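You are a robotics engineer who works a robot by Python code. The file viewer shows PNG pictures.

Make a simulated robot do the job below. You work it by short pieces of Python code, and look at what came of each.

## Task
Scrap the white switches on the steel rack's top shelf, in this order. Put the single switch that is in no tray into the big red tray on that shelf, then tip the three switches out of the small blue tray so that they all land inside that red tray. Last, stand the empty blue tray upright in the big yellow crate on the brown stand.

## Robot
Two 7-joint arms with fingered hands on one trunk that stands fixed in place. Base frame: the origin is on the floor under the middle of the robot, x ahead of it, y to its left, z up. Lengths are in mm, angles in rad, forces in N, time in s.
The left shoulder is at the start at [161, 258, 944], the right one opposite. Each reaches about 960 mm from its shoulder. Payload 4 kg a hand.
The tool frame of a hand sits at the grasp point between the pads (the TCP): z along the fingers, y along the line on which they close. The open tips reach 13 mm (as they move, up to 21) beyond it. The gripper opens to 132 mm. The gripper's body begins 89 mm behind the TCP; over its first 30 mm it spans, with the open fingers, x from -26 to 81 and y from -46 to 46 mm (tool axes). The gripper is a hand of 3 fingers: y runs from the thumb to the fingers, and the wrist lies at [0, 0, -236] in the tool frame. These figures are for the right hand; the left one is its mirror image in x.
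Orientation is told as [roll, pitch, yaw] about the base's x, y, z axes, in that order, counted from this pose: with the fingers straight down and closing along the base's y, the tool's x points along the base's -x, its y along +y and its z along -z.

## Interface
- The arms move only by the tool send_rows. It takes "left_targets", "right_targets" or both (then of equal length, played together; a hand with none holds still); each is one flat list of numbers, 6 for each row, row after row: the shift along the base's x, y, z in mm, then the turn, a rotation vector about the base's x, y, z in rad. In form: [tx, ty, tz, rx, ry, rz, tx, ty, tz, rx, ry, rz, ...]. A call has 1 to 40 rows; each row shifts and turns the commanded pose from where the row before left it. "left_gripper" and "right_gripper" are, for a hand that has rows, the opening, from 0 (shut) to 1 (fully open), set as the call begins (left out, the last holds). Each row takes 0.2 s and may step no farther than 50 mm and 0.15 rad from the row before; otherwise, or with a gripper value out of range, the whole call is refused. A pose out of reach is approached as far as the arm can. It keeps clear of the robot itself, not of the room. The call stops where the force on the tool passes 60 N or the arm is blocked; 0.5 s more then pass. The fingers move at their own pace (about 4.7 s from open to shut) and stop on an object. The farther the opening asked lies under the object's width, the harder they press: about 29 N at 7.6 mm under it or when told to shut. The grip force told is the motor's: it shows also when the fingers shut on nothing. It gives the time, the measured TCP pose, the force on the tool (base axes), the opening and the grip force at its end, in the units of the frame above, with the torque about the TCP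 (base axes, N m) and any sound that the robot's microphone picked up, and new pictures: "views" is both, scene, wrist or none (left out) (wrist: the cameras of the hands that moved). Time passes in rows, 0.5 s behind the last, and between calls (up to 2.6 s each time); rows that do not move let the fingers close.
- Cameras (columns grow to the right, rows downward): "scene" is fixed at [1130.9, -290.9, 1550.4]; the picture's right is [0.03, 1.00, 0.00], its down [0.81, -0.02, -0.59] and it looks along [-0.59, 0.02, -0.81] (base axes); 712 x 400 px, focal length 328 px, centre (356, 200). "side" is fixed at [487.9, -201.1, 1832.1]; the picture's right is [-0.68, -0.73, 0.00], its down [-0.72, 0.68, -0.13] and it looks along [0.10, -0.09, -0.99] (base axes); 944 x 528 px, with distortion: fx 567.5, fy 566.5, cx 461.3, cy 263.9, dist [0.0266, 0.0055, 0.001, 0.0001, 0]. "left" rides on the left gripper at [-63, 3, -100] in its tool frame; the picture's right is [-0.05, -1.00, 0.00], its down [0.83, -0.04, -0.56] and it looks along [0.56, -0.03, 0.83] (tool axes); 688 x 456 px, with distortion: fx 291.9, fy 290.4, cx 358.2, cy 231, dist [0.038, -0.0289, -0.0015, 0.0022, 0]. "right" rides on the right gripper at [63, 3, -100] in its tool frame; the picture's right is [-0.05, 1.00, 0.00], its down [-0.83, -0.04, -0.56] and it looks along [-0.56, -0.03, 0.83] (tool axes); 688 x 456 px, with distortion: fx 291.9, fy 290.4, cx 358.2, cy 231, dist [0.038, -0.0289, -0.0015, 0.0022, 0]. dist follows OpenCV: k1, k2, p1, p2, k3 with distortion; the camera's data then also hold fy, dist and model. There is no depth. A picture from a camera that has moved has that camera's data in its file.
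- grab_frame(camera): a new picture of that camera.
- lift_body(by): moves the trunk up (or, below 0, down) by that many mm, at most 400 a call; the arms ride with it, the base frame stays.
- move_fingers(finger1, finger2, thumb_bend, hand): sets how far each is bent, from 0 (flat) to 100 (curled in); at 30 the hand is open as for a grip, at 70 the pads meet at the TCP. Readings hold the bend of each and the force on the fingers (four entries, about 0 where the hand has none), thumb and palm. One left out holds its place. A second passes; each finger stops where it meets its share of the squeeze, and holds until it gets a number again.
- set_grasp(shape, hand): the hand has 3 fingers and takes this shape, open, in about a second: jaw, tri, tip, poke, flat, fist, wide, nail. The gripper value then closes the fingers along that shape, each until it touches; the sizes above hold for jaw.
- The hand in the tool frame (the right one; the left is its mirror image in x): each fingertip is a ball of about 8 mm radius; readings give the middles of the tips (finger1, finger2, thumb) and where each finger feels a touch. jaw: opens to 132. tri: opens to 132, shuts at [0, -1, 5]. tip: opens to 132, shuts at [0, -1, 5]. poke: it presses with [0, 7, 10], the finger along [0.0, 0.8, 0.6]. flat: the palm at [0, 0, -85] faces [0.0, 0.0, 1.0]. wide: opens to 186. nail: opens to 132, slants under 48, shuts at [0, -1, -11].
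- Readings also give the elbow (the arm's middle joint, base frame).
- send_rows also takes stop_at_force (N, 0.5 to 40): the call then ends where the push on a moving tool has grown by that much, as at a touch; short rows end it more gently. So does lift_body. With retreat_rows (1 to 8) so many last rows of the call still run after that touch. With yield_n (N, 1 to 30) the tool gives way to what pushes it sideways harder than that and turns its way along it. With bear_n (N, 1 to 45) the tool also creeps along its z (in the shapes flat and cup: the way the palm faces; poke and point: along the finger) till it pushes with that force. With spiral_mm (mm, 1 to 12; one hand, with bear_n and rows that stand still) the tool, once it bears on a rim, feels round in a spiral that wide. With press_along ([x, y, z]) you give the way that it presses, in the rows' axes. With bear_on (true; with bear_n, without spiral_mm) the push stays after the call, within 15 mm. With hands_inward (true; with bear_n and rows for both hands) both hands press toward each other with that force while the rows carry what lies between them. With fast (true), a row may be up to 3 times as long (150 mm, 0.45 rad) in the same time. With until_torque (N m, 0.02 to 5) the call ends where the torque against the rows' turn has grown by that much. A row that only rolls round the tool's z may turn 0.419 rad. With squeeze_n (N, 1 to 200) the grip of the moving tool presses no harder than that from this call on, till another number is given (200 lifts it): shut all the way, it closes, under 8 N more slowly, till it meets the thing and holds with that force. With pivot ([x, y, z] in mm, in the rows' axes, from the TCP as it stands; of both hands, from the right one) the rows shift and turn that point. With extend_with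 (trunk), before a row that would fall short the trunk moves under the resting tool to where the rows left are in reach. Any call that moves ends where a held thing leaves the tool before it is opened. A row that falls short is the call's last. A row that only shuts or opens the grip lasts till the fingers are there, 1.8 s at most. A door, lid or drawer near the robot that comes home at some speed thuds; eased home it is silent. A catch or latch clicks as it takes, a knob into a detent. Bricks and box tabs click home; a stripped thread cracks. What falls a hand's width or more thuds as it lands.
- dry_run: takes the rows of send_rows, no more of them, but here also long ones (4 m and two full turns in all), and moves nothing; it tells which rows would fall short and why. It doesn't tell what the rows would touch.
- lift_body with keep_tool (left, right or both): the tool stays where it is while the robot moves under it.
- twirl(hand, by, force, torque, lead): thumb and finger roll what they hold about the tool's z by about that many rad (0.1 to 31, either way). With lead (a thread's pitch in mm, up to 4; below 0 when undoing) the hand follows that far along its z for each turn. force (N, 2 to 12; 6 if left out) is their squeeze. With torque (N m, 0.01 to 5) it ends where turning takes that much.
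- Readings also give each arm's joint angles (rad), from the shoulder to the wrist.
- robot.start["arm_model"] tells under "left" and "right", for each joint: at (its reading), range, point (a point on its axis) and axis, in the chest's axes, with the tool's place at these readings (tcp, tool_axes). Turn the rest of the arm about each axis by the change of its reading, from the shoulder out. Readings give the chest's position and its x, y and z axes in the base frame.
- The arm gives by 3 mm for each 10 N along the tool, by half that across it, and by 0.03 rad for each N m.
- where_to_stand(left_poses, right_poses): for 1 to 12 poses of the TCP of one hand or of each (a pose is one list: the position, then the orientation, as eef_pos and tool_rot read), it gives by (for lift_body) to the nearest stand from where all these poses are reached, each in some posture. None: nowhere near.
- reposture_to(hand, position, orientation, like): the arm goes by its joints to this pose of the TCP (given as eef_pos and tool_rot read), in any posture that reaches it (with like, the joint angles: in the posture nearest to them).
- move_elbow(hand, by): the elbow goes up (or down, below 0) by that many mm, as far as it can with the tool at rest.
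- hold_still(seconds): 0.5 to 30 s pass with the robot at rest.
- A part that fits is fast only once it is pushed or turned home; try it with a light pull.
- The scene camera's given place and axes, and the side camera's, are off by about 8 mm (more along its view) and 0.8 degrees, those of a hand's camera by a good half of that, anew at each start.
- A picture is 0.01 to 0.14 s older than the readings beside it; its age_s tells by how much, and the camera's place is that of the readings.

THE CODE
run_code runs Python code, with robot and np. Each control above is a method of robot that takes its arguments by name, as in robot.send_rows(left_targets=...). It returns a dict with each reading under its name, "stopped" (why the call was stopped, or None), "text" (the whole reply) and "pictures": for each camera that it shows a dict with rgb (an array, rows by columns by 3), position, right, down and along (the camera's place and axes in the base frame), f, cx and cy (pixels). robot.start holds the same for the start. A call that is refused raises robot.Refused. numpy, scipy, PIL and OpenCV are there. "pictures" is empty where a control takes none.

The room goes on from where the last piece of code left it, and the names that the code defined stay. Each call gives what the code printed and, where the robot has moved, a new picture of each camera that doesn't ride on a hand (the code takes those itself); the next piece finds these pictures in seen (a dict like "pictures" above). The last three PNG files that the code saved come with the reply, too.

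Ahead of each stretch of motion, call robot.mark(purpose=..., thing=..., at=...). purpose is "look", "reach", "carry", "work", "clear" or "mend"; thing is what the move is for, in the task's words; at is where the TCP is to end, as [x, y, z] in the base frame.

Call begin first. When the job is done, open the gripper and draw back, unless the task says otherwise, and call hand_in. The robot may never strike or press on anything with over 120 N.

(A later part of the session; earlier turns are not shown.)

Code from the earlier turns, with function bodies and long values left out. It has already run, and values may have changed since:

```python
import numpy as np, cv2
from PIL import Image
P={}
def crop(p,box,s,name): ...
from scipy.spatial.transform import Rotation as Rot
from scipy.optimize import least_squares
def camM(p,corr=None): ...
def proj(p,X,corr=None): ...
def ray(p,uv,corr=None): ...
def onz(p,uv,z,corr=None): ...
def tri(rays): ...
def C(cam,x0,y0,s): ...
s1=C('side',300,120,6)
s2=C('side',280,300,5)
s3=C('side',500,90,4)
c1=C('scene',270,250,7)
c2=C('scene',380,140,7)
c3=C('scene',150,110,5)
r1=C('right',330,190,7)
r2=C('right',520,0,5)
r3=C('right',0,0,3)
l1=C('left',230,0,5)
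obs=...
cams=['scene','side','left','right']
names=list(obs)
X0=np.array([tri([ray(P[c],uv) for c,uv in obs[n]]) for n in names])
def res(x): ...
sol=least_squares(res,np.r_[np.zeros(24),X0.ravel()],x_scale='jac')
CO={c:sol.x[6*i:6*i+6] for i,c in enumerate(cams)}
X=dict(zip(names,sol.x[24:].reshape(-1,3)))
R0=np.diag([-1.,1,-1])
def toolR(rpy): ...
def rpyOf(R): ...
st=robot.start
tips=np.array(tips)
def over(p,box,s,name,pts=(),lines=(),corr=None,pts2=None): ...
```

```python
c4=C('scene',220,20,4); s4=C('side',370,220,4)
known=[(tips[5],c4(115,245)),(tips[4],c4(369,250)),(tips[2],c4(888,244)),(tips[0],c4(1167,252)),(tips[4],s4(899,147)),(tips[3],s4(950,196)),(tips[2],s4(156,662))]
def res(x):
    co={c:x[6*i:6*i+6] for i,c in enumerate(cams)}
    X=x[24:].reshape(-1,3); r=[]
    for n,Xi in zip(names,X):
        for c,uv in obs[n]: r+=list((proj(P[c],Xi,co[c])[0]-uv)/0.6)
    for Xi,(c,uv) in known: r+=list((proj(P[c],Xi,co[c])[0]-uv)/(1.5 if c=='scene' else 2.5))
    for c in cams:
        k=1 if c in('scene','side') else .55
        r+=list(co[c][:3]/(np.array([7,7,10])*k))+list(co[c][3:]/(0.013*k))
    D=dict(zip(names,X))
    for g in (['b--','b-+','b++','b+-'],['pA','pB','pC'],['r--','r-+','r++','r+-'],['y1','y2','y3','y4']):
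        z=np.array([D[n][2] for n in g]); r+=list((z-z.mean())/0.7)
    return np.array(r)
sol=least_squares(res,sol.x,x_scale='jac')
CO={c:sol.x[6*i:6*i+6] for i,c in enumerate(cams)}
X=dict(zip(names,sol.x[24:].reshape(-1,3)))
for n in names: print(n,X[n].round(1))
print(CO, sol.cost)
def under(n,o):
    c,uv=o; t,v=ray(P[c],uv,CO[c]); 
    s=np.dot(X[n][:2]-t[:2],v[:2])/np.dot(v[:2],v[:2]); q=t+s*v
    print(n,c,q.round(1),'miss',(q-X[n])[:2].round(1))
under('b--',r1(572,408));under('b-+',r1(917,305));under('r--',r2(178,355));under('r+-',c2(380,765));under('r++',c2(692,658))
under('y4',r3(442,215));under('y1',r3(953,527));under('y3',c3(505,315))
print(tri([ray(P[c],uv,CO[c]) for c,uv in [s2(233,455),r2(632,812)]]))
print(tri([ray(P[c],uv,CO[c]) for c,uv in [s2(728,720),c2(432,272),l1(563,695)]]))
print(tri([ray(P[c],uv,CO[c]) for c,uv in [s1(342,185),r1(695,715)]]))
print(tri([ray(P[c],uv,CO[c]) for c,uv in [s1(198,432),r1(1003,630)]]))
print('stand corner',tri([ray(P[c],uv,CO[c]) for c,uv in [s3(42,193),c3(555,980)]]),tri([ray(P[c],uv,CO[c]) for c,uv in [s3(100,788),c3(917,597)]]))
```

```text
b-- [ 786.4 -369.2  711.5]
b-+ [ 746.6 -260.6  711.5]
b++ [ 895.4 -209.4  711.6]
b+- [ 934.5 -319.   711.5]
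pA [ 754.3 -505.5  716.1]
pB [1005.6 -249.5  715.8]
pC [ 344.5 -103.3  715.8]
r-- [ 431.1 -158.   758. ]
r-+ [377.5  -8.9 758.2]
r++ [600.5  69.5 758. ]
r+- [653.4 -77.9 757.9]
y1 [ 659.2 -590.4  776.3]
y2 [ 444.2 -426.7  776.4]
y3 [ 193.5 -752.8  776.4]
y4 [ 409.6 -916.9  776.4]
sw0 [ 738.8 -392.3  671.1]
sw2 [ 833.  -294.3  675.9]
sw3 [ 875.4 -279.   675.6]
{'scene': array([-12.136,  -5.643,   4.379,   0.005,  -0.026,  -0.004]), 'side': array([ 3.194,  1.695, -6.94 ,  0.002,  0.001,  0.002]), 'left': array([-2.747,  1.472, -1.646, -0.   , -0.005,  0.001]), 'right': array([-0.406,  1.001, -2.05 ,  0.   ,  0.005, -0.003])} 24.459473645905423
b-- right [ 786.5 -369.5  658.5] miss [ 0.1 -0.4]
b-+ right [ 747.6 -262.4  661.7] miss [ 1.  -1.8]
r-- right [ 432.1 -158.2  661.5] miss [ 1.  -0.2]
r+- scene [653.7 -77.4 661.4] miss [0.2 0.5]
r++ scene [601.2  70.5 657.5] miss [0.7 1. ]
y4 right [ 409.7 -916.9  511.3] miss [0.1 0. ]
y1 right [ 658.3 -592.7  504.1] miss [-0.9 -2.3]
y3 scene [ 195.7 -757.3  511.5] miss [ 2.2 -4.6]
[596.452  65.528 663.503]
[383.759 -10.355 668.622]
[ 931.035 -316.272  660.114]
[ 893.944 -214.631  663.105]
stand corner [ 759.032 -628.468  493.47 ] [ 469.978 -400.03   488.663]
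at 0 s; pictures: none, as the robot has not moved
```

```python
AM=robot.start['arm_model']
def fk(q,h='right',rd=None):
    rd=rd or st; m=AM[h]
    R=np.eye(3);t=np.zeros(3);pts=[];axs=[]
    for i in range(7):
        p=np.array(m['point'][i]);a=np.array(m['axis'][i]);a=a/np.linalg.norm(a)
        pts.append(R@p+t);axs.append(R@a)
        Ri=Rot.from_rotvec(a*(q[i]-m['at'][i])).as_matrix()
        t=t+R@(p-Ri@p);R=R@Ri
    tcp=R@np.array(m['tcp'])+t; Rt=R@np.array(m['tool_axes']).T
    Cc=np.array(rd['chest axes']).T;c=np.array(rd['chest position'])
    return Cc@tcp+c,Cc@Rt,np.array(pts)@Cc.T+c,np.array(axs)@Cc.T
print(fk(st['right_joint angles']))
print(fk(st['left_joint angles'],'left')[2])
lo,hi=np.array(AM['right']['range']).T
def ik(p,R,q0,w=0.5,rd=None):
    q0=np.clip(q0,lo+1e-3,hi-1e-3)
    def f(q):
        a,B,_,_=fk(q,rd=rd); return np.r_[a-p,300*Rot.from_matrix(B@R.T).as_rotvec(),w*(q-q0)]
    s=least_squares(f,q0,bounds=(lo,hi)); return s.x,np.linalg.norm(s.fun[:6])
def Rz(d): return Rot.from_euler('z',d,degrees=True).as_matrix()
def Ry(d): return Rot.from_euler('y',d,degrees=True).as_matrix()
def Rx(d): return Rot.from_euler('x',d,degrees=True).as_matrix()
def TR(yaw,pitch=0,roll=0): return Rz(yaw)@Ry(pitch)@Rx(roll)@R0
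def rows_of(poses,p0,Rs):
    out=[]
    for p,R in poses:
        out+=list(np.array(p)-p0)+list(Rot.from_matrix(R@Rs.T).as_rotvec()); p0=np.array(p,float);Rs=R
    return [float(a) for a in out]
plan=[((739,-392,770),TR(47)),((739,-392,677),TR(47)),((725,-370,790),TR(47)),((560,-45,800),TR(47)),((560,-35,685),TR(47)),((570,-50,800),TR(47)),
((800,-304,780),TR(19,-25)),((841,-290,700),TR(19,-25)),((820,-290,830),TR(19,-25)),((650,-150,860),TR(-25,-25)),((510,-20,860),TR(-60,0)),((520,-50,860),TR(-60,50)),((525,-60,830),TR(-60,105)),((520,-150,880),TR(-70,40)),((480,-400,880),TR(-90,-25)),((410,-690,860),TR(-115,-25)),((410,-690,548),TR(-115,-25))]
q=np.array(st['right_joint angles']);pp=np.array(st['right_eef_pos']);Rp=toolR(st['right_tool_rot'])
for p,R in plan:
    p=np.array(p,float);rv=Rot.from_matrix(R@Rp.T).as_rotvec()
    for s in np.linspace(0,1,6)[1:]:
        q,e=ik(pp+s*(p-pp),Rot.from_rotvec(s*rv).as_matrix()@Rp,q)
    pts=fk(q)[2];print(p,q.round(2),round(e,1),'elb',pts[3].round(),'wr',pts[5].round());pp=p;Rp=R
r=robot.dry_run(right_targets=rows_of(plan,np.array(st['right_eef_pos']),toolR(st['right_tool_rot'])))
print(r)
```

```text
(array([ 425.144, -478.506, 1109.083]), array([[-1.   , -0.001,  0.005],
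       [-0.   ,  1.   , -0.   ],
       [-0.005, -0.   , -1.   ]]), array([[ 161.681, -184.958,  943.406],
       [ 161.804, -258.458,  943.443],
       [ 133.637, -333.867, 1005.888],
       [  96.628, -509.747, 1164.628],
       [ 194.033, -536.445, 1235.301],
       [ 424.014, -478.498, 1345.427],
       [ 424.27 , -478.437, 1290.401]]), array([[ 0.   , -1.   , -0.   ],
       [-0.911, -0.   , -0.411],
       [-0.276, -0.74 ,  0.613],
       [-0.305,  0.673,  0.674],
       [ 0.9  , -0.028,  0.435],
       [ 0.031,  1.   ,  0.   ],
       [ 0.005, -0.   , -1.   ]]))
[[ 161.606  184.344  943.39 ]
 [ 161.529  257.844  943.442]
 [ 230.556  273.87  1016.665]
 [ 393.923  279.955 1192.082]
 [ 453.688  197.829 1261.902]
 [ 481.216  -38.709 1369.991]
 [ 481.457  -38.79  1314.965]]
[ 739. -392.  770.] [-0.35  2.47  0.39  1.23 -0.79  1.24  0.83] 0.0 elb [ 383. -462. 1104.] wr [ 739. -392. 1006.]
[ 739. -392.  677.] [-0.5   2.46  0.39  1.24 -0.8   1.08  0.83] 0.0 elb [ 404. -463. 1069.] wr [ 739. -392.  913.]
[ 725. -370.  790.] [-0.29  2.47  0.39  1.31 -0.79  1.26  0.88] 0.0 elb [ 373. -460. 1120.] wr [ 725. -370. 1026.]
[560. -45. 800.] [-0.86  2.57  1.53  1.78 -1.36  1.6   1.96] 10.3 elb [ 456. -417. 1012.] wr [ 556.  -58. 1036.]
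[560. -35. 685.] [-1.14  2.57  1.58  1.81 -1.62  1.53  1.98] 15.9 elb [ 463. -417.  927.] wr [555. -55. 921.]
[570. -50. 800.] [-0.86  2.57  1.53  1.75 -1.37  1.6   1.93] 8.7 elb [ 456. -417. 1010.] wr [ 567.  -61. 1036.]
[ 800. -304.  780.] [-0.97  2.18  1.53  1.38 -1.56  1.21  1.67] 0.0 elb [ 380. -519.  968.] wr [ 706. -337.  994.]
[ 841. -290.  700.] [-1.09  2.31  1.5   1.21 -1.57  1.07  1.62] 0.0 elb [ 413. -489.  940.] wr [ 747. -323.  914.]
[ 820. -290.  830.] [-0.91  2.27  1.56  1.27 -1.53  1.29  1.65] 0.0 elb [ 400. -498.  987.] wr [ 726. -323. 1044.]
[ 650. -150.  860.] [-1.09  2.48  1.98  1.82 -1.94  1.94  3.  ] 0.0 elb [ 447. -444.  955.] wr [ 560. -108. 1074.]
[510. -20. 860.] [ 0.14  2.57  0.49  2.07 -0.44  0.98  3.  ] 131.0 elb [ 286. -431. 1210.] wr [ 522. -163. 1089.]
[520. -50. 860.] [-0.23  2.44  0.56  1.94 -0.05  1.07  2.88] 0.0 elb [ 359. -464. 1130.] wr [ 611. -207. 1012.]
[525. -60. 830.] [-0.91  2.33  0.75  1.84  0.45  1.4   2.34] 0.0 elb [ 410. -491.  966.] wr [ 639. -258.  769.]
[ 520. -150.  880.] [ 0.14  2.32  0.26  2.02 -0.2   1.12  3.  ] 0.0 elb [ 271. -501. 1157.] wr [ 572. -293. 1061.]
[ 480. -400.  880.] [ 0.75  2.57 -0.3   2.04 -0.89  1.29  3.  ] 107.3 elb [ 118. -451. 1221.] wr [ 477. -399. 1127.]
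[ 410. -690.  860.] [ 0.62  2.57 -0.81  1.65 -0.91  1.17  3.  ] 39.6 elb [ 147. -463. 1216.] wr [ 451. -638. 1085.]
[ 410. -690.  548.] [-0.38  2.57 -0.79  1.78 -0.32  0.23  3.  ] 9.7 elb [ 382. -462. 1105.] wr [ 448. -609.  763.]
{'stopped': None, 'text': 'right hand would fall short: row 4, 5, 6, 11, 12, 13, 14, 15, 16, 17 (row 4: joint 2 at its end (1 is at the shoulder); short by 21.0 mm and 0.0 rad; another posture of the arm reaches the last pose; with extend_with the robot looks for a place from which the rows are in reach)\nright fingertips at the last pose, as now bent (base frame): [[480.0, -712.0, 541.0], [471.0, -732.0, 551.0], [341.0, -658.0, 546.0]]', 'right hand would fall short': 'row 4, 5, 6, 11, 12, 13, 14, 15, 16, 17 (row 4: joint 2 at its end (1 is at the shoulder); short by 21.0 mm and 0.0 rad; another posture of the arm reaches the last pose; with extend_with the robot looks for a place from which the rows are in reach)', 'right fingertips at the last pose, as now bent (base frame)': [[480.0, -712.0, 541.0], [471.0, -732.0, 551.0], [341.0, -658.0, 546.0]], 'pictures': {}}
at 0 s; pictures: scene, side
```

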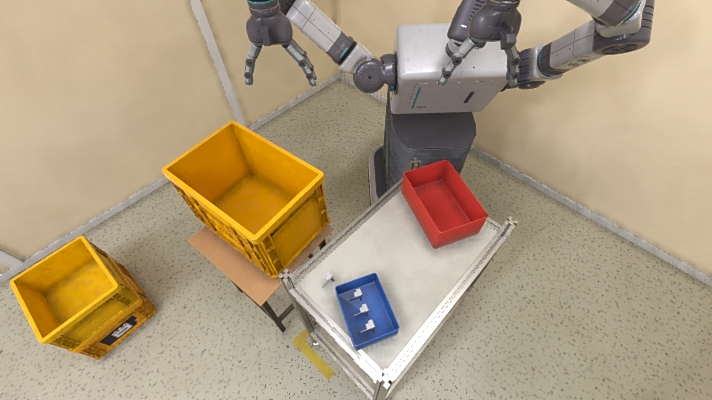

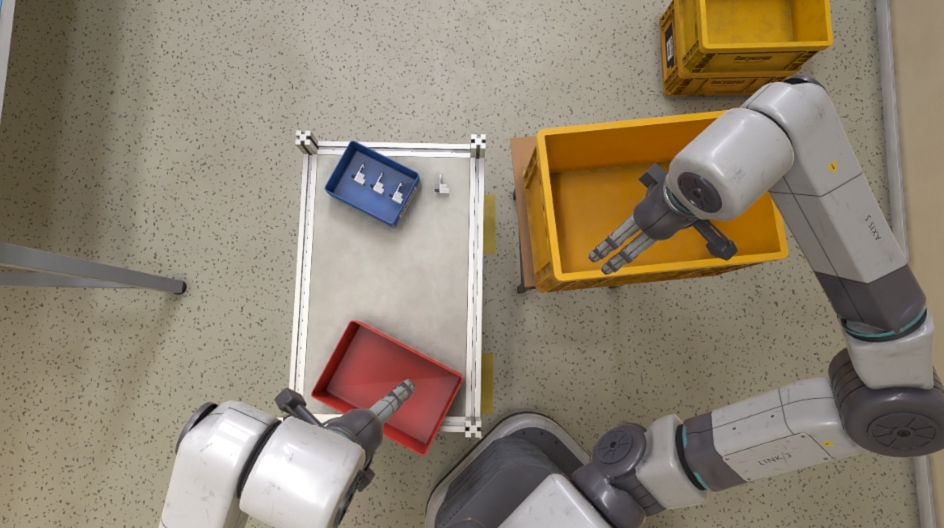

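```python
from scipy.interpolate import PchipInterpolator
def path(way,v=42,w=0.125,ease=True,nmin=2):
    # way: list of [x,y,z,yaw,pitch,roll] (deg); smooth curve, eased rows
    W=np.array(way,float)
    def cost(a,b): return max(np.linalg.norm(a[:3]-b[:3])/v,Rot.from_matrix(TR(*a[3:])@TR(*b[3:]).T).magnitude()/w,1e-6)
    t=np.r_[0,np.cumsum([cost(a,b) for a,b in zip(W[:-1],W[1:])])]
    f=PchipInterpolator(t,W); tt=np.linspace(0,t[-1],300); D=f(tt)
    s=np.r_[0,np.cumsum([cost(a,b) for a,b in zip(D[:-1],D[1:])])]
    n=nmin
    while True:
        i=np.arange(n); k=np.minimum(1,np.minimum(i+1,n-i)/3) if ease else np.ones(n)
        if k.sum()>=s[-1]: break
        n+=1
    Q=f(np.interp(np.cumsum(k)/k.sum()*s[-1],s,tt))
    return [(a[:3],TR(*a[3:])) for a in Q]
def ypr(R): return np.degrees(rpyOf(R))[::-1]
cur=[np.array(st['right_eef_pos']),toolR(st['right_tool_rot'])]
def here(): return list(cur[0])+list(ypr(cur[1]))
def dry(way):
    r=robot.dry_run(right_targets=rows_of([(a[:3],TR(*a[3:])) for a in way] if len(way[0])==6 else way,*cur)); print(r['text'])
def sim(way,q):
    q=np.array(q);pp,Rp=cur
    for a in way:
        p=np.array(a[:3],float);R=TR(*a[3:]);rv=Rot.from_matrix(R@Rp.T).as_rotvec()
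        for s in np.linspace(0,1,5)[1:]:
            q,e=ik(pp+s*(p-pp),Rot.from_rotvec(s*rv).as_matrix()@Rp,q)
        pts=fk(q)[2];print(np.round(a),q.round(2),round(e,1),'elb',pts[3].round(),'wr',pts[5].round());pp=p;Rp=R
way=[[739,-392,770,47,0,0],[739,-392,675,47,0,0],[725,-370,770,47,0,0],[570,-100,800,19,0,13],[540,-36,685,19,0,13],[560,-70,800,19,0,13],
[800,-304,780,19,-30,0],[841,-290,700,19,-30,0],[820,-290,820,19,-30,0],[660,-160,850,-10,-10,0],[540,-70,860,-50,30,0],[525,-60,850,-60,70,0],[530,-70,840,-60,105,0],[560,-150,880,-45,50,0],[540,-400,880,10,-15,0],[470,-615,850,52,-30,0],[470,-615,548,52,-30,0]]
sim(way,st['right_joint angles']);dry(way)
```

```text
[ 739 -392  770   47    0    0] [-0.35  2.47  0.39  1.23 -0.78  1.24  0.82] 0.0 elb [ 383. -461. 1105.] wr [ 739. -392. 1006.]
[ 739 -392  675   47    0    0] [-0.51  2.46  0.38  1.24 -0.8   1.08  0.83] 0.0 elb [ 405. -462. 1068.] wr [ 739. -392.  911.]
[ 725 -370  770   47    0    0] [-0.31  2.47  0.38  1.32 -0.8   1.22  0.89] 0.0 elb [ 377. -461. 1114.] wr [ 725. -370. 1006.]
[ 570 -100  800   19    0   13] [-0.2   2.57  0.65  1.87 -0.68  1.04  1.92] 0.0 elb [ 367. -427. 1157.] wr [ 587. -150. 1030.]
[540 -36 685  19   0  13] [-0.7   2.57  1.03  1.86 -1.16  1.02  2.31] 0.0 elb [ 445. -421. 1041.] wr [557. -86. 915.]
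[560 -70 800  19   0  13] [-0.55  2.45  1.12  1.83 -1.01  1.25  2.2 ] 0.0 elb [ 410. -452. 1075.] wr [ 577. -120. 1030.]
[ 800 -304  780   19  -30    0] [-0.63  2.18  1.03  1.46 -1.35  0.93  1.67] 0.0 elb [ 363. -522. 1024.] wr [ 688. -342.  985.]
[ 841 -290  700   19  -30    0] [-0.81  2.31  1.03  1.29 -1.32  0.78  1.62] 0.0 elb [ 405. -492.  995.] wr [ 729. -328.  905.]
[ 820 -290  820   19  -30    0] [-0.61  2.25  1.07  1.37 -1.3   0.99  1.65] 0.0 elb [ 378. -504. 1038.] wr [ 708. -328. 1025.]
[ 660 -160  850  -10  -10    0] [-0.39  2.48  1.02  1.65 -1.19  1.38  2.57] 0.0 elb [ 390. -447. 1114.] wr [ 620. -153. 1083.]
[540 -70 860 -50  30   0] [-0.23  2.54  0.7   1.8  -0.37  1.23  3.  ] 0.0 elb [ 370. -434. 1148.] wr [ 616. -161. 1065.]
[525 -60 850 -60  70   0] [-0.58  2.26  0.76  1.89  0.    1.16  2.77] 0.0 elb [ 376. -507. 1036.] wr [ 636. -252.  931.]
[530 -70 840 -60 105   0] [-0.98  2.26  0.87  1.82  0.37  1.4   2.43] 0.0 elb [ 398. -505.  948.] wr [ 644. -268.  779.]
[ 560 -150  880  -45   50    0] [-0.42  2.35  0.74  1.6  -0.27  1.56  2.76] 0.0 elb [ 376. -485. 1082.] wr [ 688. -278. 1032.]
[ 540 -400  880   10  -15    0] [ 0.09  1.58  0.84  2.   -1.44  1.72  1.85] 0.0 elb [ 192. -598.  961.] wr [ 480. -411. 1108.]
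[ 470 -615  850   52  -30    0] [ 0.05  1.14  1.14  1.52 -1.5   2.01  0.42] 0.0 elb [ 125. -579.  833.] wr [ 397. -708. 1055.]
[ 470 -615  548   52  -30    0] [ 0.01  0.78  0.78  1.43 -1.74  1.57  0.03] 0.0 elb [  79. -513.  733.] wr [ 397. -708.  753.]
every row is in reach
right fingertips at the last pose, as now bent (base frame): [[406.0, -574.0, 540.0], [419.0, -558.0, 552.0], [530.0, -658.0, 547.0]]
at 0 s; pictures: scene, side
```

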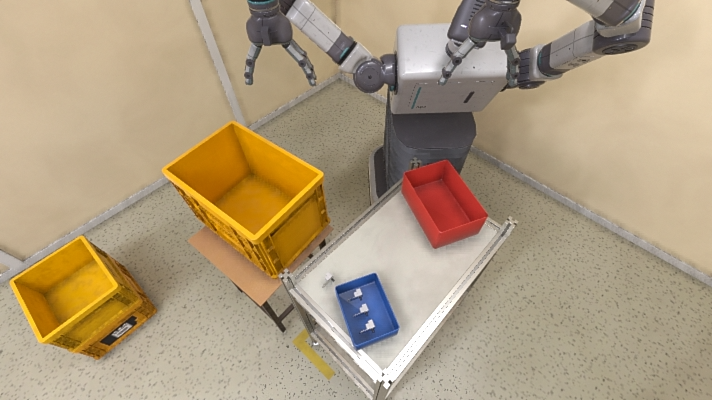

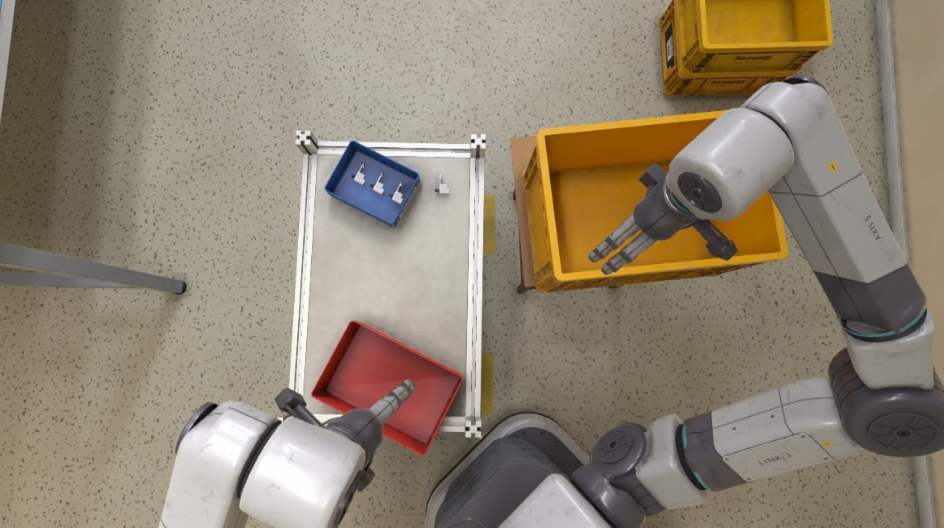

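```python
def show(r):
    for k in ['stopped','clock','right_eef_pos','right_tool_rot','right_ft_force','right_wrist_torque','right_opening','right_grasp_force','right_bend','right_finger forces','right_fingertips','right_joint angles','right_elbow','chest position']:
        print(k,r.get(k))
    for k in r:
        if k not in st and k!='pictures': print(k,r[k])
def go(poses,**kw):
    global last
    r=robot.send_rows(right_targets=rows_of(poses,*cur),**kw)
    if r['stopped'] is None: cur[:]=[np.array(poses[-1][0],float),poses[-1][1]]
    else: cur[:]=[np.array(r['right_eef_pos']),toolR(r['right_tool_rot'])]
    show(r); last=r; return r
robot.mark(purpose='reach',thing='the single white switch in no tray',at=[739,-392,745])
r=robot.set_grasp(shape='tip',hand='right')
r=go(path([here(),[690,-400,850,38,0,0],[739,-392,745,47,0,0]]),right_gripper=0.33,views='both')
print(r['text'])
A1=r['pictures']; Image.fromarray(A1['right']['rgb']).resize((1376,912),Image.BICUBIC).save('a.png')
```

```text
stopped None
clock 4.9
right_eef_pos [735.8, -389.1, 746.6]
right_tool_rot [0.003, -0.001, 0.814]
right_ft_force [0.2, 0.1, -0.2]
right_wrist_torque [0.02, 0.0, -0.01]
right_opening 43.7
right_grasp_force 0.0
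right_bend [57.0, 57.0, 57.0]
right_finger forces [0.0, 0.0, 0.0, 0.0, 0.1, 0.1]
right_fingertips [[12.4, 30.6, 5.0], [-11.5, 30.2, 5.1], [-0.8, -30.9, 4.1]]
right_joint angles [-0.401, 2.393, 0.499, 1.265, -0.908, 1.25, 0.894]
right_elbow [378.4, -478.2, 1087.5]
chest position [131.0, -1.0, 958.8]
right joints allow a turn about the tool's z of [2.094, -3.84]
clock: 4.9
left_eef_pos: [487.3, -40.5, 1131.0]
left_tool_rot: [0.001, 0.001, 0.002]
left_ft_force: [-0.5, -0.3, -0.1]
left_wrist_torque: [-0.01, -0.01, -0.01]
left_opening: 131.5
left_grasp_force: 0.1
left_shape: jaw
left_bend: [30.0, 30.0, 30.0]
left_finger forces: [0.0, 0.1, 0.0, 0.0, 0.0, 0.1]
left_fingertips: [[-11.3, 73.9, 5.3], [12.0, 73.9, 4.5], [0.3, -74.8, 3.7]]
left_joint angles: [2.869, 0.155, -1.525, 1.148, -0.853, 2.011, -0.391]
left_elbow: [391.7, 279.6, 1191.5]
right_eef_pos: [735.8, -389.1, 746.6]
right_tool_rot: [0.003, -0.001, 0.814]
right_ft_force: [0.2, 0.1, -0.2]
right_wrist_torque: [0.02, 0.0, -0.01]
right_opening: 43.7
right_grasp_force: 0.0
right_shape: tip
right_bend: [57.0, 57.0, 57.0]
right_finger forces: [0.0, 0.0, 0.0, 0.0, 0.1, 0.1]
right_fingertips: [[12.4, 30.6, 5.0], [-11.5, 30.2, 5.1], [-0.8, -30.9, 4.1]]
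right_joint angles: [-0.401, 2.393, 0.499, 1.265, -0.908, 1.25, 0.894]
right_elbow: [378.4, -478.2, 1087.5]
right joints allow a turn about the tool's z of: [2.094, -3.84]
trunk travel left (down, up): [-25.0, 437.0]
chest position: [131.0, -1.0, 958.8]
chest axes: [[0.8829, 0.0008, -0.4695], [0.0, 1.0, 0.0016], [0.4695, -0.0014, 0.8829]]
at 5 s; pictures: scene, side, a.png
```

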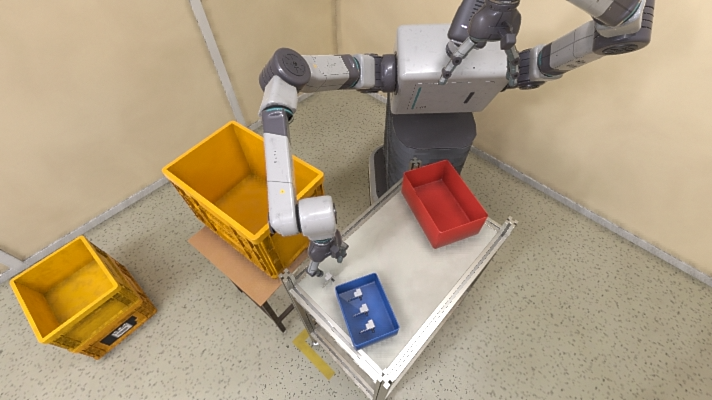

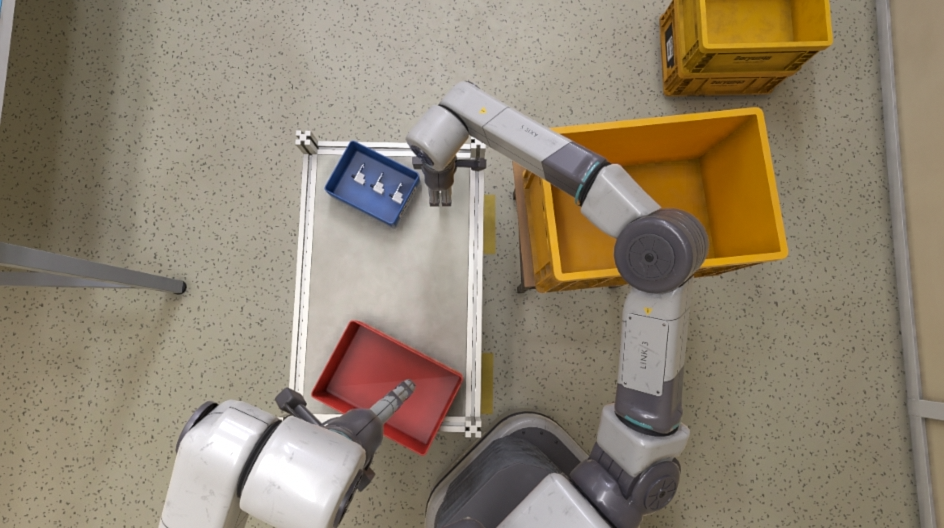

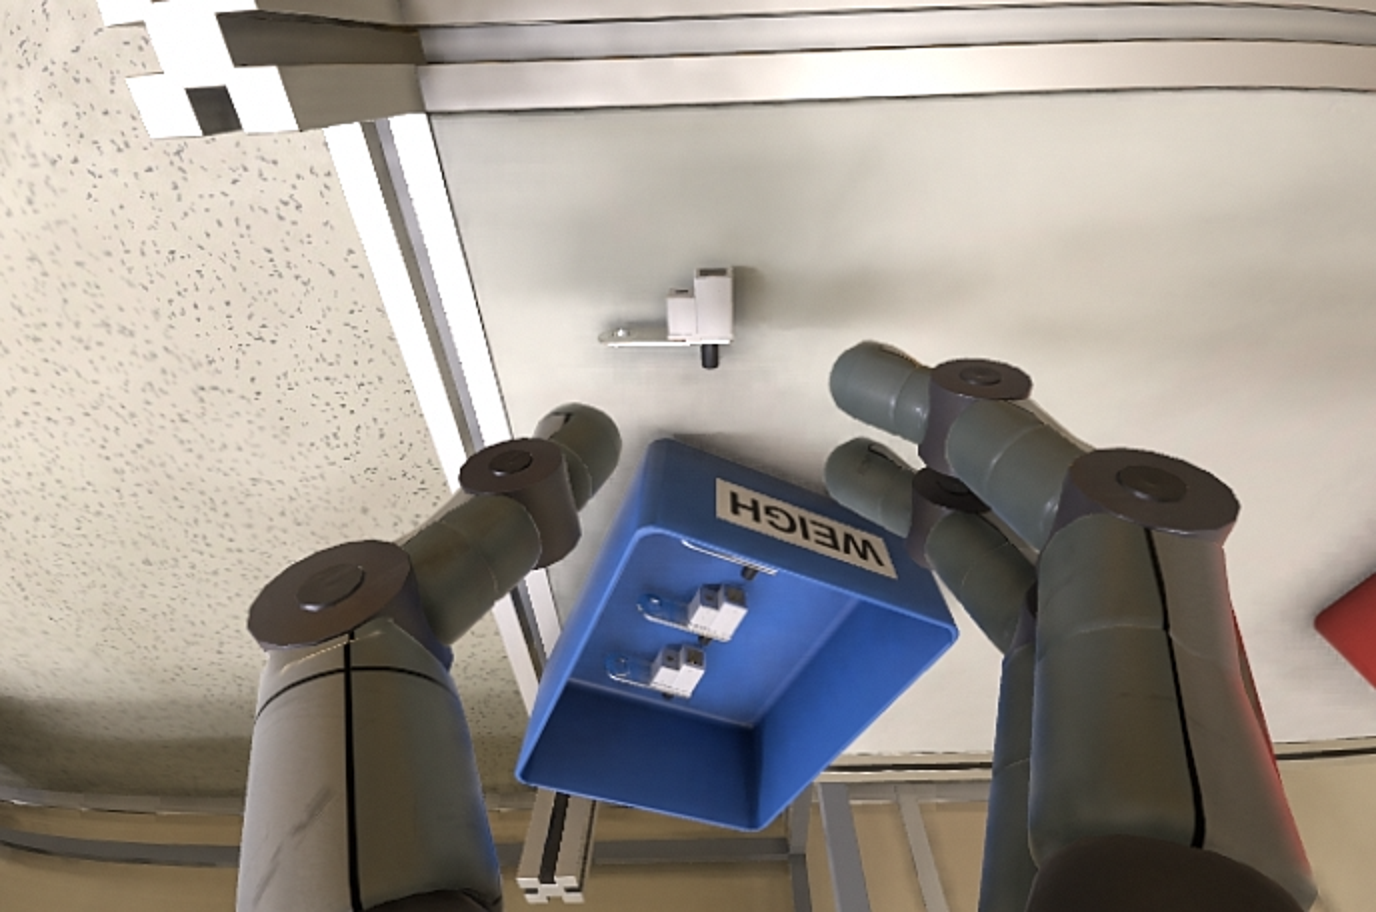

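```python
r=robot.grab_frame(camera='right'); print({k:v for k,v in r.items() if k.startswith('right') or k=='clock'})
H1=r['pictures']['right']; print({k:v for k,v in H1.items() if k!='rgb'}); print(A1['right']['position'])
crop(H1,(285,115,395,200),11,'a.png')
crop(H1,(240,200,500,456),4,'b.png')
crop(seen['side'],(400,120,500,220),9,'c.png')
```

```text
{}
{'position': array([ 690.8, -433.4,  846.2]), 'right': array([-0.69 ,  0.724,  0.003]), 'down': array([0.602, 0.572, 0.557]), 'along': array([ 0.401,  0.387, -0.83 ]), 'f': 291.9, 'cx': 358.2, 'cy': 231.0, 'fy': 290.4, 'dist': array([ 0.038, -0.029, -0.002,  0.002,  0.   ]), 'model': 'radial', 'age_s': 0.019}
[ 690.8 -433.4  846.2]
at 5 s; pictures: a.png, b.png, c.png
```

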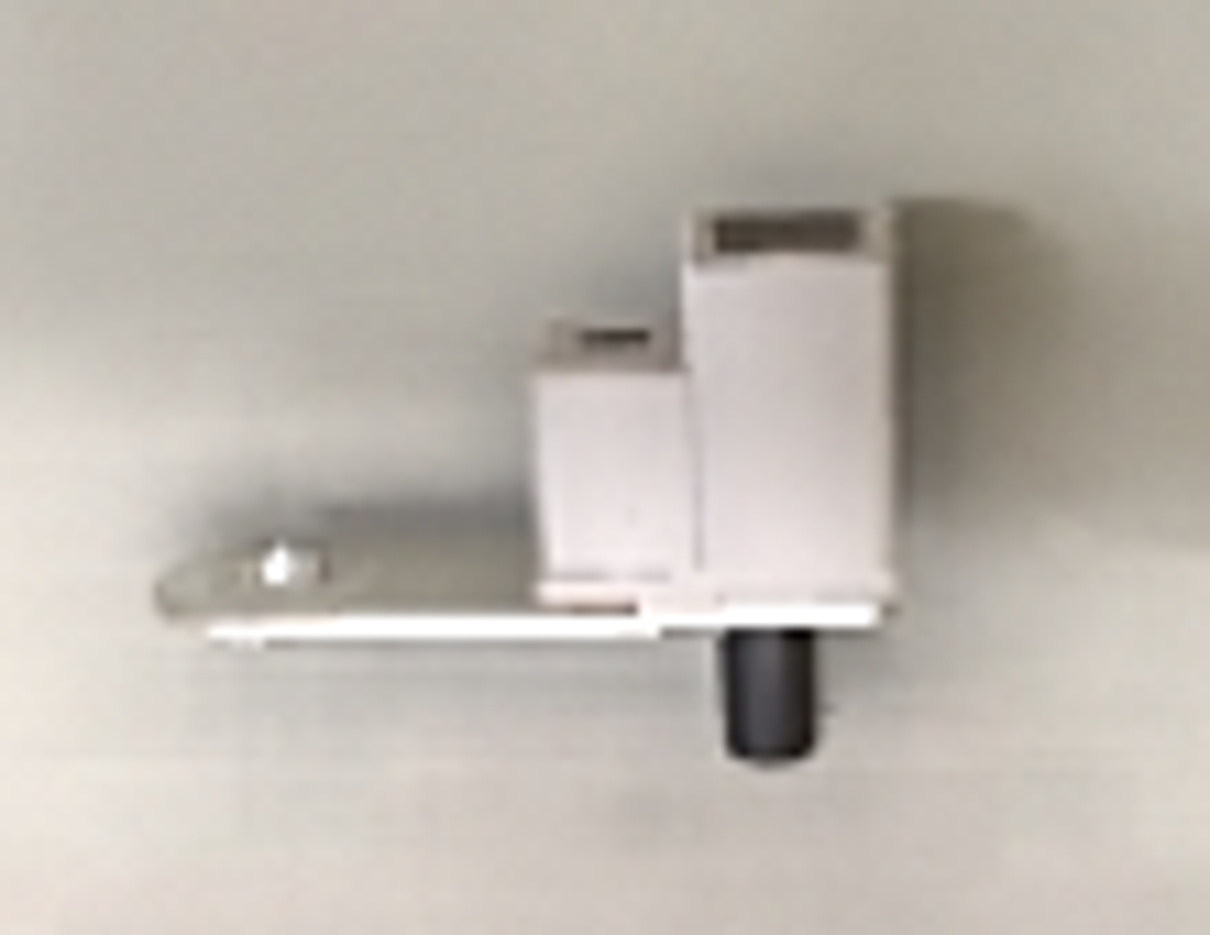

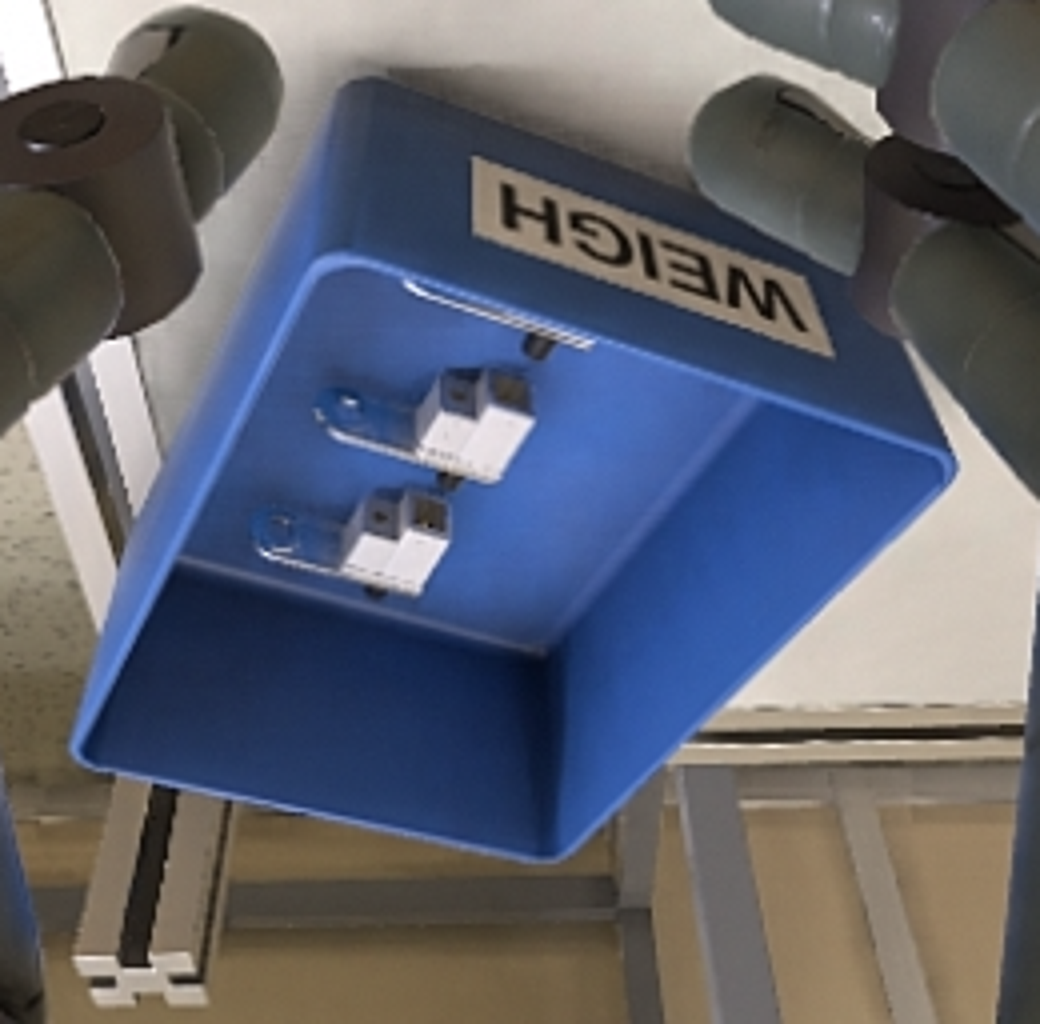

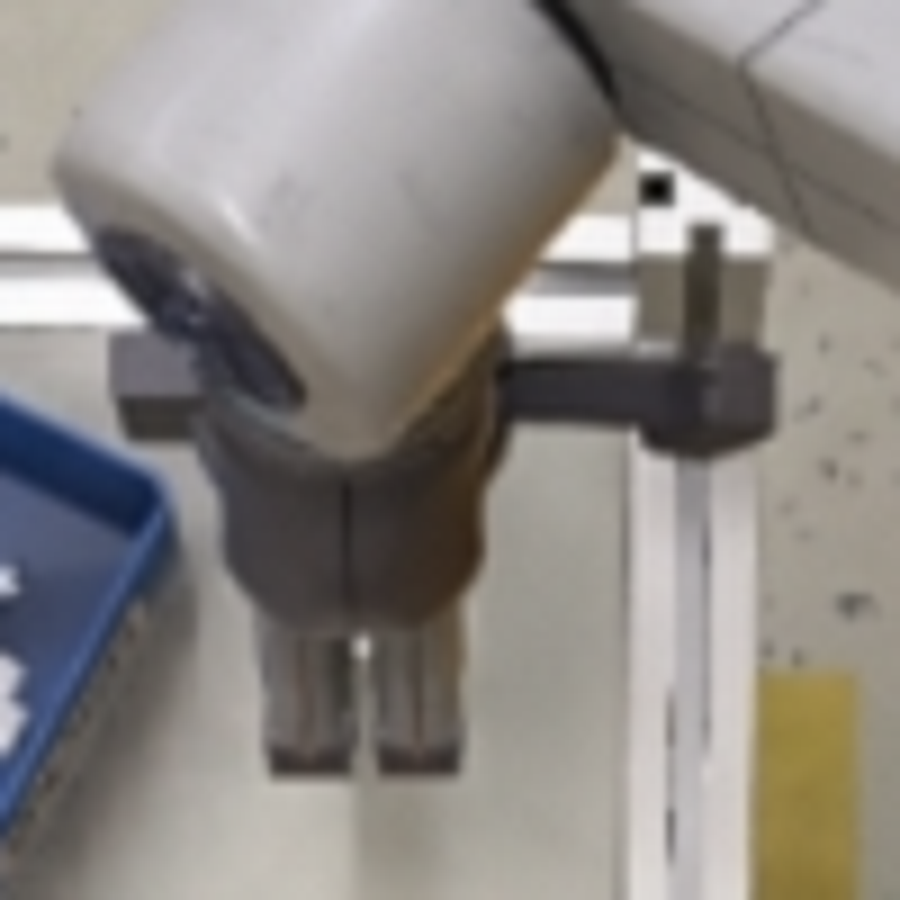

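```python
P['h1']=H1; ck=lambda c:'right' if c.startswith('h') else c
h1=C('h1',240,200,4);h2=C('h1',285,115,11);h3=C('h1',0,0,2)
for n,o in {'b--':h1(318,255),'b-+':h1(958,462),'b++':h1(558,866),'b+-':h1(70,757),'pB':h1(142,980),'sw2':h1(478,445),'sw3':h1(395,565),'sw0':h2(745,455)}.items(): obs[n].append(o)
Rt=toolR(last['right_tool_rot']);pt=np.array(last['right_eef_pos'])
for t,o in zip(last['right_fingertips'],[h3(872,382),h3(862,474),h3(578,444)]): known.append((pt+Rt@np.array(t),o))
def res(x):
    co={c:x[6*i:6*i+6] for i,c in enumerate(cams)}
    X=x[24:].reshape(-1,3); r=[]
    for n,Xi in zip(names,X):
        for c,uv in obs[n]: r+=list((proj(P[c],Xi,co[ck(c)])[0]-uv)/(1.0 if c[0]=='h' else 0.6))
    for Xi,(c,uv) in known: r+=list((proj(P[c],Xi,co[ck(c)])[0]-uv)/(1.5 if c=='scene' else 2.5))
    for c in cams:
        k=1 if c in('scene','side') else .55
        r+=list(co[c][:3]/(np.array([7,7,10])*k))+list(co[c][3:]/(0.013*k))
    D=dict(zip(names,X))
    for g in (['b--','b-+','b++','b+-'],['pA','pB','pC'],['r--','r-+','r++','r+-'],['y1','y2','y3','y4']):
        z=np.array([D[n][2] for n in g]); r+=list((z-z.mean())/0.7)
    return np.array(r)
sol=least_squares(res,sol.x,x_scale='jac')
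CO={c:sol.x[6*i:6*i+6] for i,c in enumerate(cams)}
X=dict(zip(names,sol.x[24:].reshape(-1,3)))
for n in names: print(n,X[n].round(1))
print(CO, sol.cost); CO['h1']=CO['right']
under('b--',h1(352,75))
for z in (671,673):
  for n,o in dict(tallR=h2(893,255),tallL=h2(688,262),shortL=h2(533,375),baseL=h2(540,600),baseR=h2(897,600),plateR=h2(885,630),plateEnd=h2(155,630),plungL=h2(725,790),plungR=h2(818,790)).items():
    q=onz(H1,o[1],z,CO['right']); print(z,n,q.round(1),(Rt.T@(q-pt)).round(1))
for z in (658,660,662): print(z,(Rt.T@(onz(H1,h2(893,203)[1],z,CO['right'])-pt)).round(1))
```

```text
b-- [ 787.1 -371.7  713.9]
b-+ [ 747.7 -262.8  713.6]
b++ [ 894.8 -211.1  714.5]
b+- [ 933.8 -320.8  713.9]
pA [ 753.4 -506.4  718.9]
pB [1004.7 -251.6  719. ]
pC [ 346.4 -104.4  718.7]
r-- [ 432.1 -159.3  758.9]
r-+ [378.9 -10.2 759.2]
r++ [601.7  67.4 759. ]
r+- [654.1 -79.7 758.9]
y1 [ 658.4 -591.1  777.4]
y2 [ 444.4 -427.2  777.4]
y3 [ 193.3 -751.9  777.5]
y4 [ 408.6 -915.1  777.4]
sw0 [ 737.4 -393.5  672.9]
sw2 [ 832.5 -296.   677.6]
sw3 [ 875.2 -281.1  677.9]
{'scene': array([-14.441,  -6.101,   5.909,   0.005,  -0.025,  -0.001]), 'side': array([ 3.537,  2.563, -5.795,  0.004,  0.001,  0.005]), 'left': array([-2.07 ,  1.112, -2.381,  0.   , -0.004,  0.002]), 'right': array([-0.824, -0.755, -1.764, -0.004,  0.005, -0.   ])} 35.76778573443039
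b-- h1 [ 787.  -371.6  662.5] miss [-0.1  0.2]
671 tallR [ 723.6 -394.8  671. ] [12.6  4.7 75.6]
671 tallL [ 731.6 -402.6  671. ] [12.8 -6.4 75.6]
671 shortL [ 742.1 -404.6  671. ] [  7.1 -15.4  75.5]
671 baseL [ 751.7 -395.7  671. ] [ -6.1 -16.3  75.6]
671 baseR [ 737.5 -380.7  671. ] [-7.2  4.3 75.6]
671 plateR [ 739.3 -379.9  671. ] [-9.   3.5 75.6]
671 plateEnd [ 768.6 -410.6  671. ] [ -6.8 -38.8  75.5]
671 plungL [ 753.2 -379.7  671. ] [-18.7  -6.4  75.6]
671 plungR [ 749.3 -375.7  671. ] [-19.   -0.8  75.6]
673 tallR [ 723.2 -395.3  673. ] [13.2  4.7 73.6]
673 tallL [ 731.1 -403.   673. ] [13.4 -6.3 73.6]
673 shortL [ 741.5 -405.   673. ] [  7.7 -15.3  73.5]
673 baseL [ 751.  -396.1  673. ] [ -5.3 -16.1  73.6]
673 baseR [ 737.  -381.3  673. ] [-6.4  4.3 73.6]
673 plateR [ 738.7 -380.5  673. ] [-8.2  3.5 73.6]
673 plateEnd [ 767.7 -410.9  673. ] [ -6.  -38.4  73.5]
673 plungL [ 752.5 -380.3  673. ] [-17.7  -6.3  73.6]
673 plungR [ 748.7 -376.3  673. ] [-18.   -0.8  73.6]
658 [11.7  5.  88.6]
660 [12.3  5.  86.6]
662 [12.9  4.9 84.6]
at 5 s; pictures: none, as the robot has not moved
```

```python
def sync(r=None):
    r=r or last; cur[:]=[np.array(r['right_eef_pos']),toolR(r['right_tool_rot'])]
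def go(poses,**kw):
    global last
    r=robot.send_rows(right_targets=rows_of(poses,*cur),**kw)
    last=r; sync(); show(r); return r
sync()
robot.mark(purpose='reach',thing='the single white switch in no tray',at=[737,-396,676])
r=go(path([here(),[737,-395.8,695,44.5,0,0]],v=25),right_gripper=0.28,views='both')
H2=r['pictures']['right'];P['h2']=H2;CO['h2']=CO['right']
crop(H2,(260,130,460,280),6,'a.png')
```

```text
stopped None
clock 6.3
right_eef_pos [740.0, -396.0, 695.2]
right_tool_rot [0.0, 0.003, 0.784]
right_ft_force [-0.1, 0.3, 0.1]
right_wrist_torque [0.0, -0.02, 0.0]
right_opening 35.9
right_grasp_force 0.0
right_bend [59.0, 59.0, 59.0]
right_finger forces [0.0, 0.0, 0.0, 0.0, 0.0, 0.0]
right_fingertips [[11.8, 26.2, 6.0], [-11.2, 26.4, 6.7], [-0.6, -26.4, 4.7]]
right_joint angles [-0.485, 2.396, 0.478, 1.253, -0.906, 1.159, 0.909]
right_elbow [389.9, -477.6, 1067.8]
chest position [131.2, -1.0, 958.8]
right joints allow a turn about the tool's z of [2.094, -4.014]
at 6 s; pictures: scene, side, a.png
```

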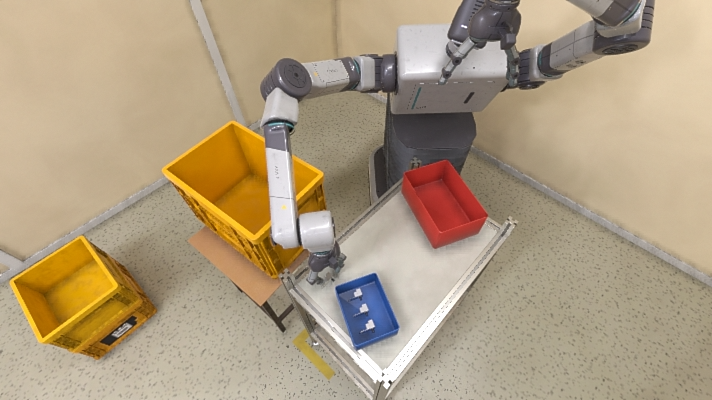

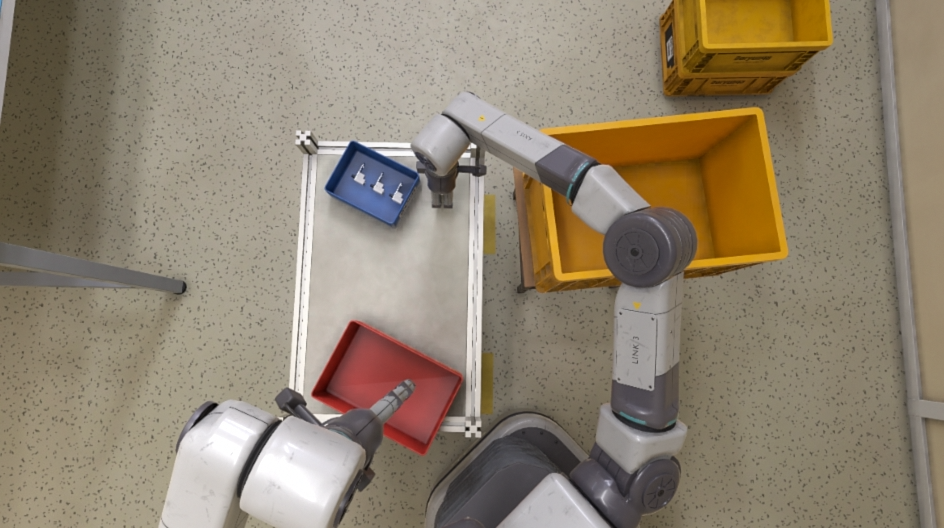

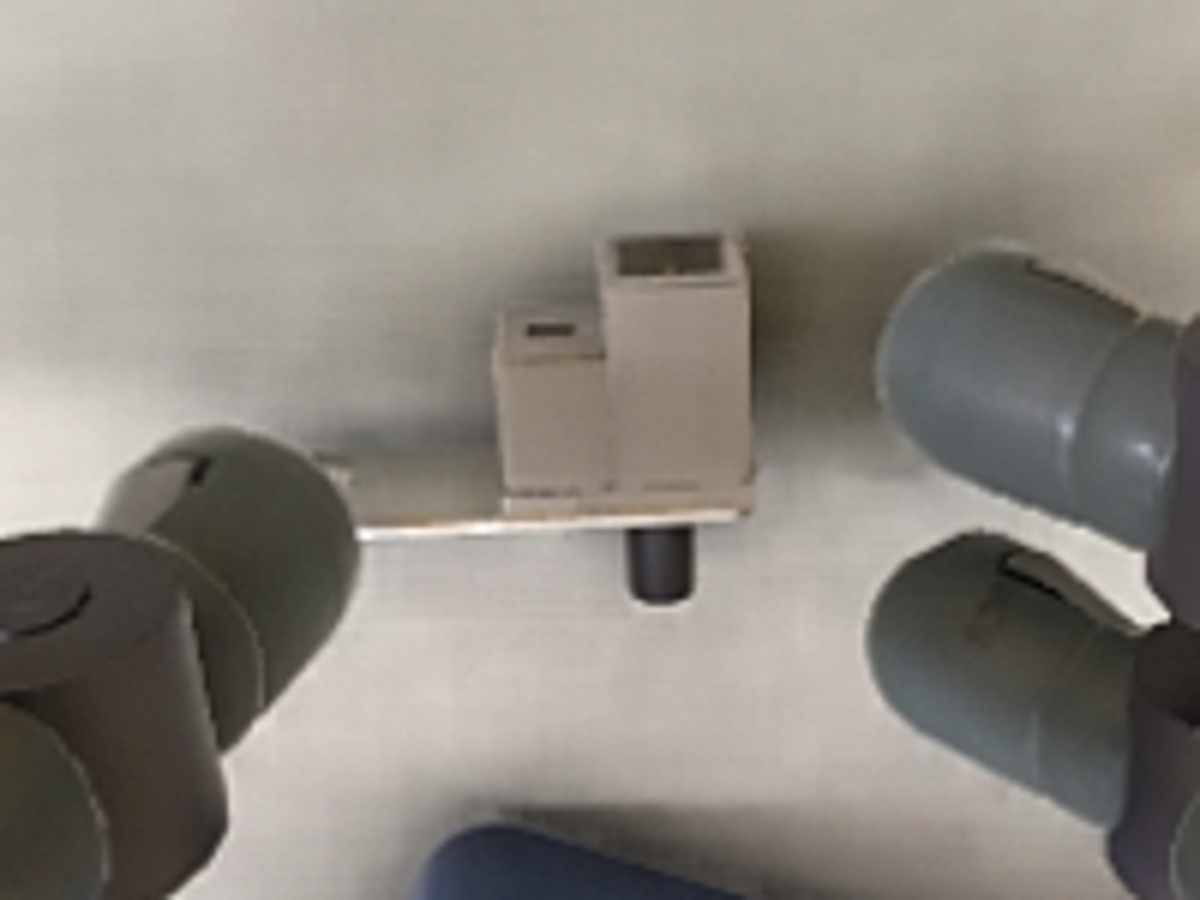

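```python
k2=C('h2',260,130,6)
Rt=cur[1];pt=cur[0]
pr=dict(tallR=(h2(893,255),k2(748,285)),tallL=(h2(688,262),k2(602,292)),shortL=(h2(533,375),k2(494,362)),baseL=(h2(540,600),k2(502,514)),plateR=(h2(885,630),k2(745,520)),plung=(h2(770,768),k2(662,604)),botR=(h2(893,203),k2(740,230)))
for n,(a,b) in pr.items():
    q=tri([ray(P[c],uv,CO[c]) for c,uv in (a,b)]); q2=onz(H2,b[1],674,CO['right'])
    print(n,q.round(1),(Rt.T@(q-pt)).round(1),(Rt.T@(q2-pt)).round(1))
for n,o,z in [('f1',k2(990,360),6),('f2',k2(975,642),6),('th',k2(235,545),4.7)]:
    print(n,(Rt.T@(onz(H2,o[1],pt[2]-z,CO['right'])-pt)).round(1))
print(Rt.T@(H2['position']-pt))
```

```text
tallR [ 724.2 -395.2  671.3] [10.5 11.8 23.9] [11.5 10.9 21.2]
tallL [ 732.  -403.1  671.8] [10.7  0.6 23.5] [11.5 -0.1 21.2]
shortL [ 743.  -404.8  669.6] [ 4.  -8.3 25.6] [ 6.1 -8.7 21.2]
baseL [ 751.  -396.9  674.6] [-7.2 -8.4 20.6] [-7.6 -9.1 21.2]
plateR [ 739.9 -379.8  670.1] [-11.4  11.5  25.1] [-9.2 10.7 21.2]
plung [ 751.7 -378.1  668.2] [-21.    4.4  27. ] [-17.2   3.7  21.1]
botR [ 724.7 -394.   657.2] [ 9.3 12.2 38.1] [15.9 10.3 21.2]
f1 [11.9 26.1  6. ]
f2 [-11.6  26.8   6. ]
th [  0.6 -27.    4.7]
[  64.157    1.82  -100.708]
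at 6 s; pictures: none, as the robot has not moved
```

```python
def raw(rows,**kw):
    global last
    r=robot.send_rows(right_targets=[float(a) for row in rows for a in (list(row)+[0,0,0])[:6]],**kw)
    last=r; sync(); show(r); return r
r=raw([(-1,-0.1,-4),(-0.6,-0.1,-4),(0,0,-4),(0,0,-3),(0,0,-2)]+[(0,0,-1)]*7+[(0,0,1.5)],stop_at_force=2.5,retreat_rows=1,views='wrist')
H3=r['pictures']['right'];crop(H3,(260,130,460,280),6,'a.png')
```

```text
stopped None
clock 9.7
right_eef_pos [737.7, -398.0, 676.0]
right_tool_rot [0.001, 0.003, 0.785]
right_ft_force [0.3, -0.4, -0.5]
right_wrist_torque [-0.01, -0.01, 0.01]
right_opening 36.1
right_grasp_force 0.0
right_bend [59.0, 59.0, 59.0]
right_finger forces [0.0, 0.0, 0.0, 0.0, 0.1, 0.1]
right_fingertips [[11.5, 25.8, 4.9], [-12.3, 26.6, 5.4], [-0.6, -26.4, 4.7]]
right_joint angles [-0.515, 2.398, 0.471, 1.258, -0.906, 1.121, 0.909]
right_elbow [396.9, -478.8, 1060.6]
chest position [131.3, -1.0, 958.7]
right joints allow a turn about the tool's z of [2.094, -4.014]
a touch in row 12; it went on from row 13
at 10 s; pictures: scene, side, a.png
```

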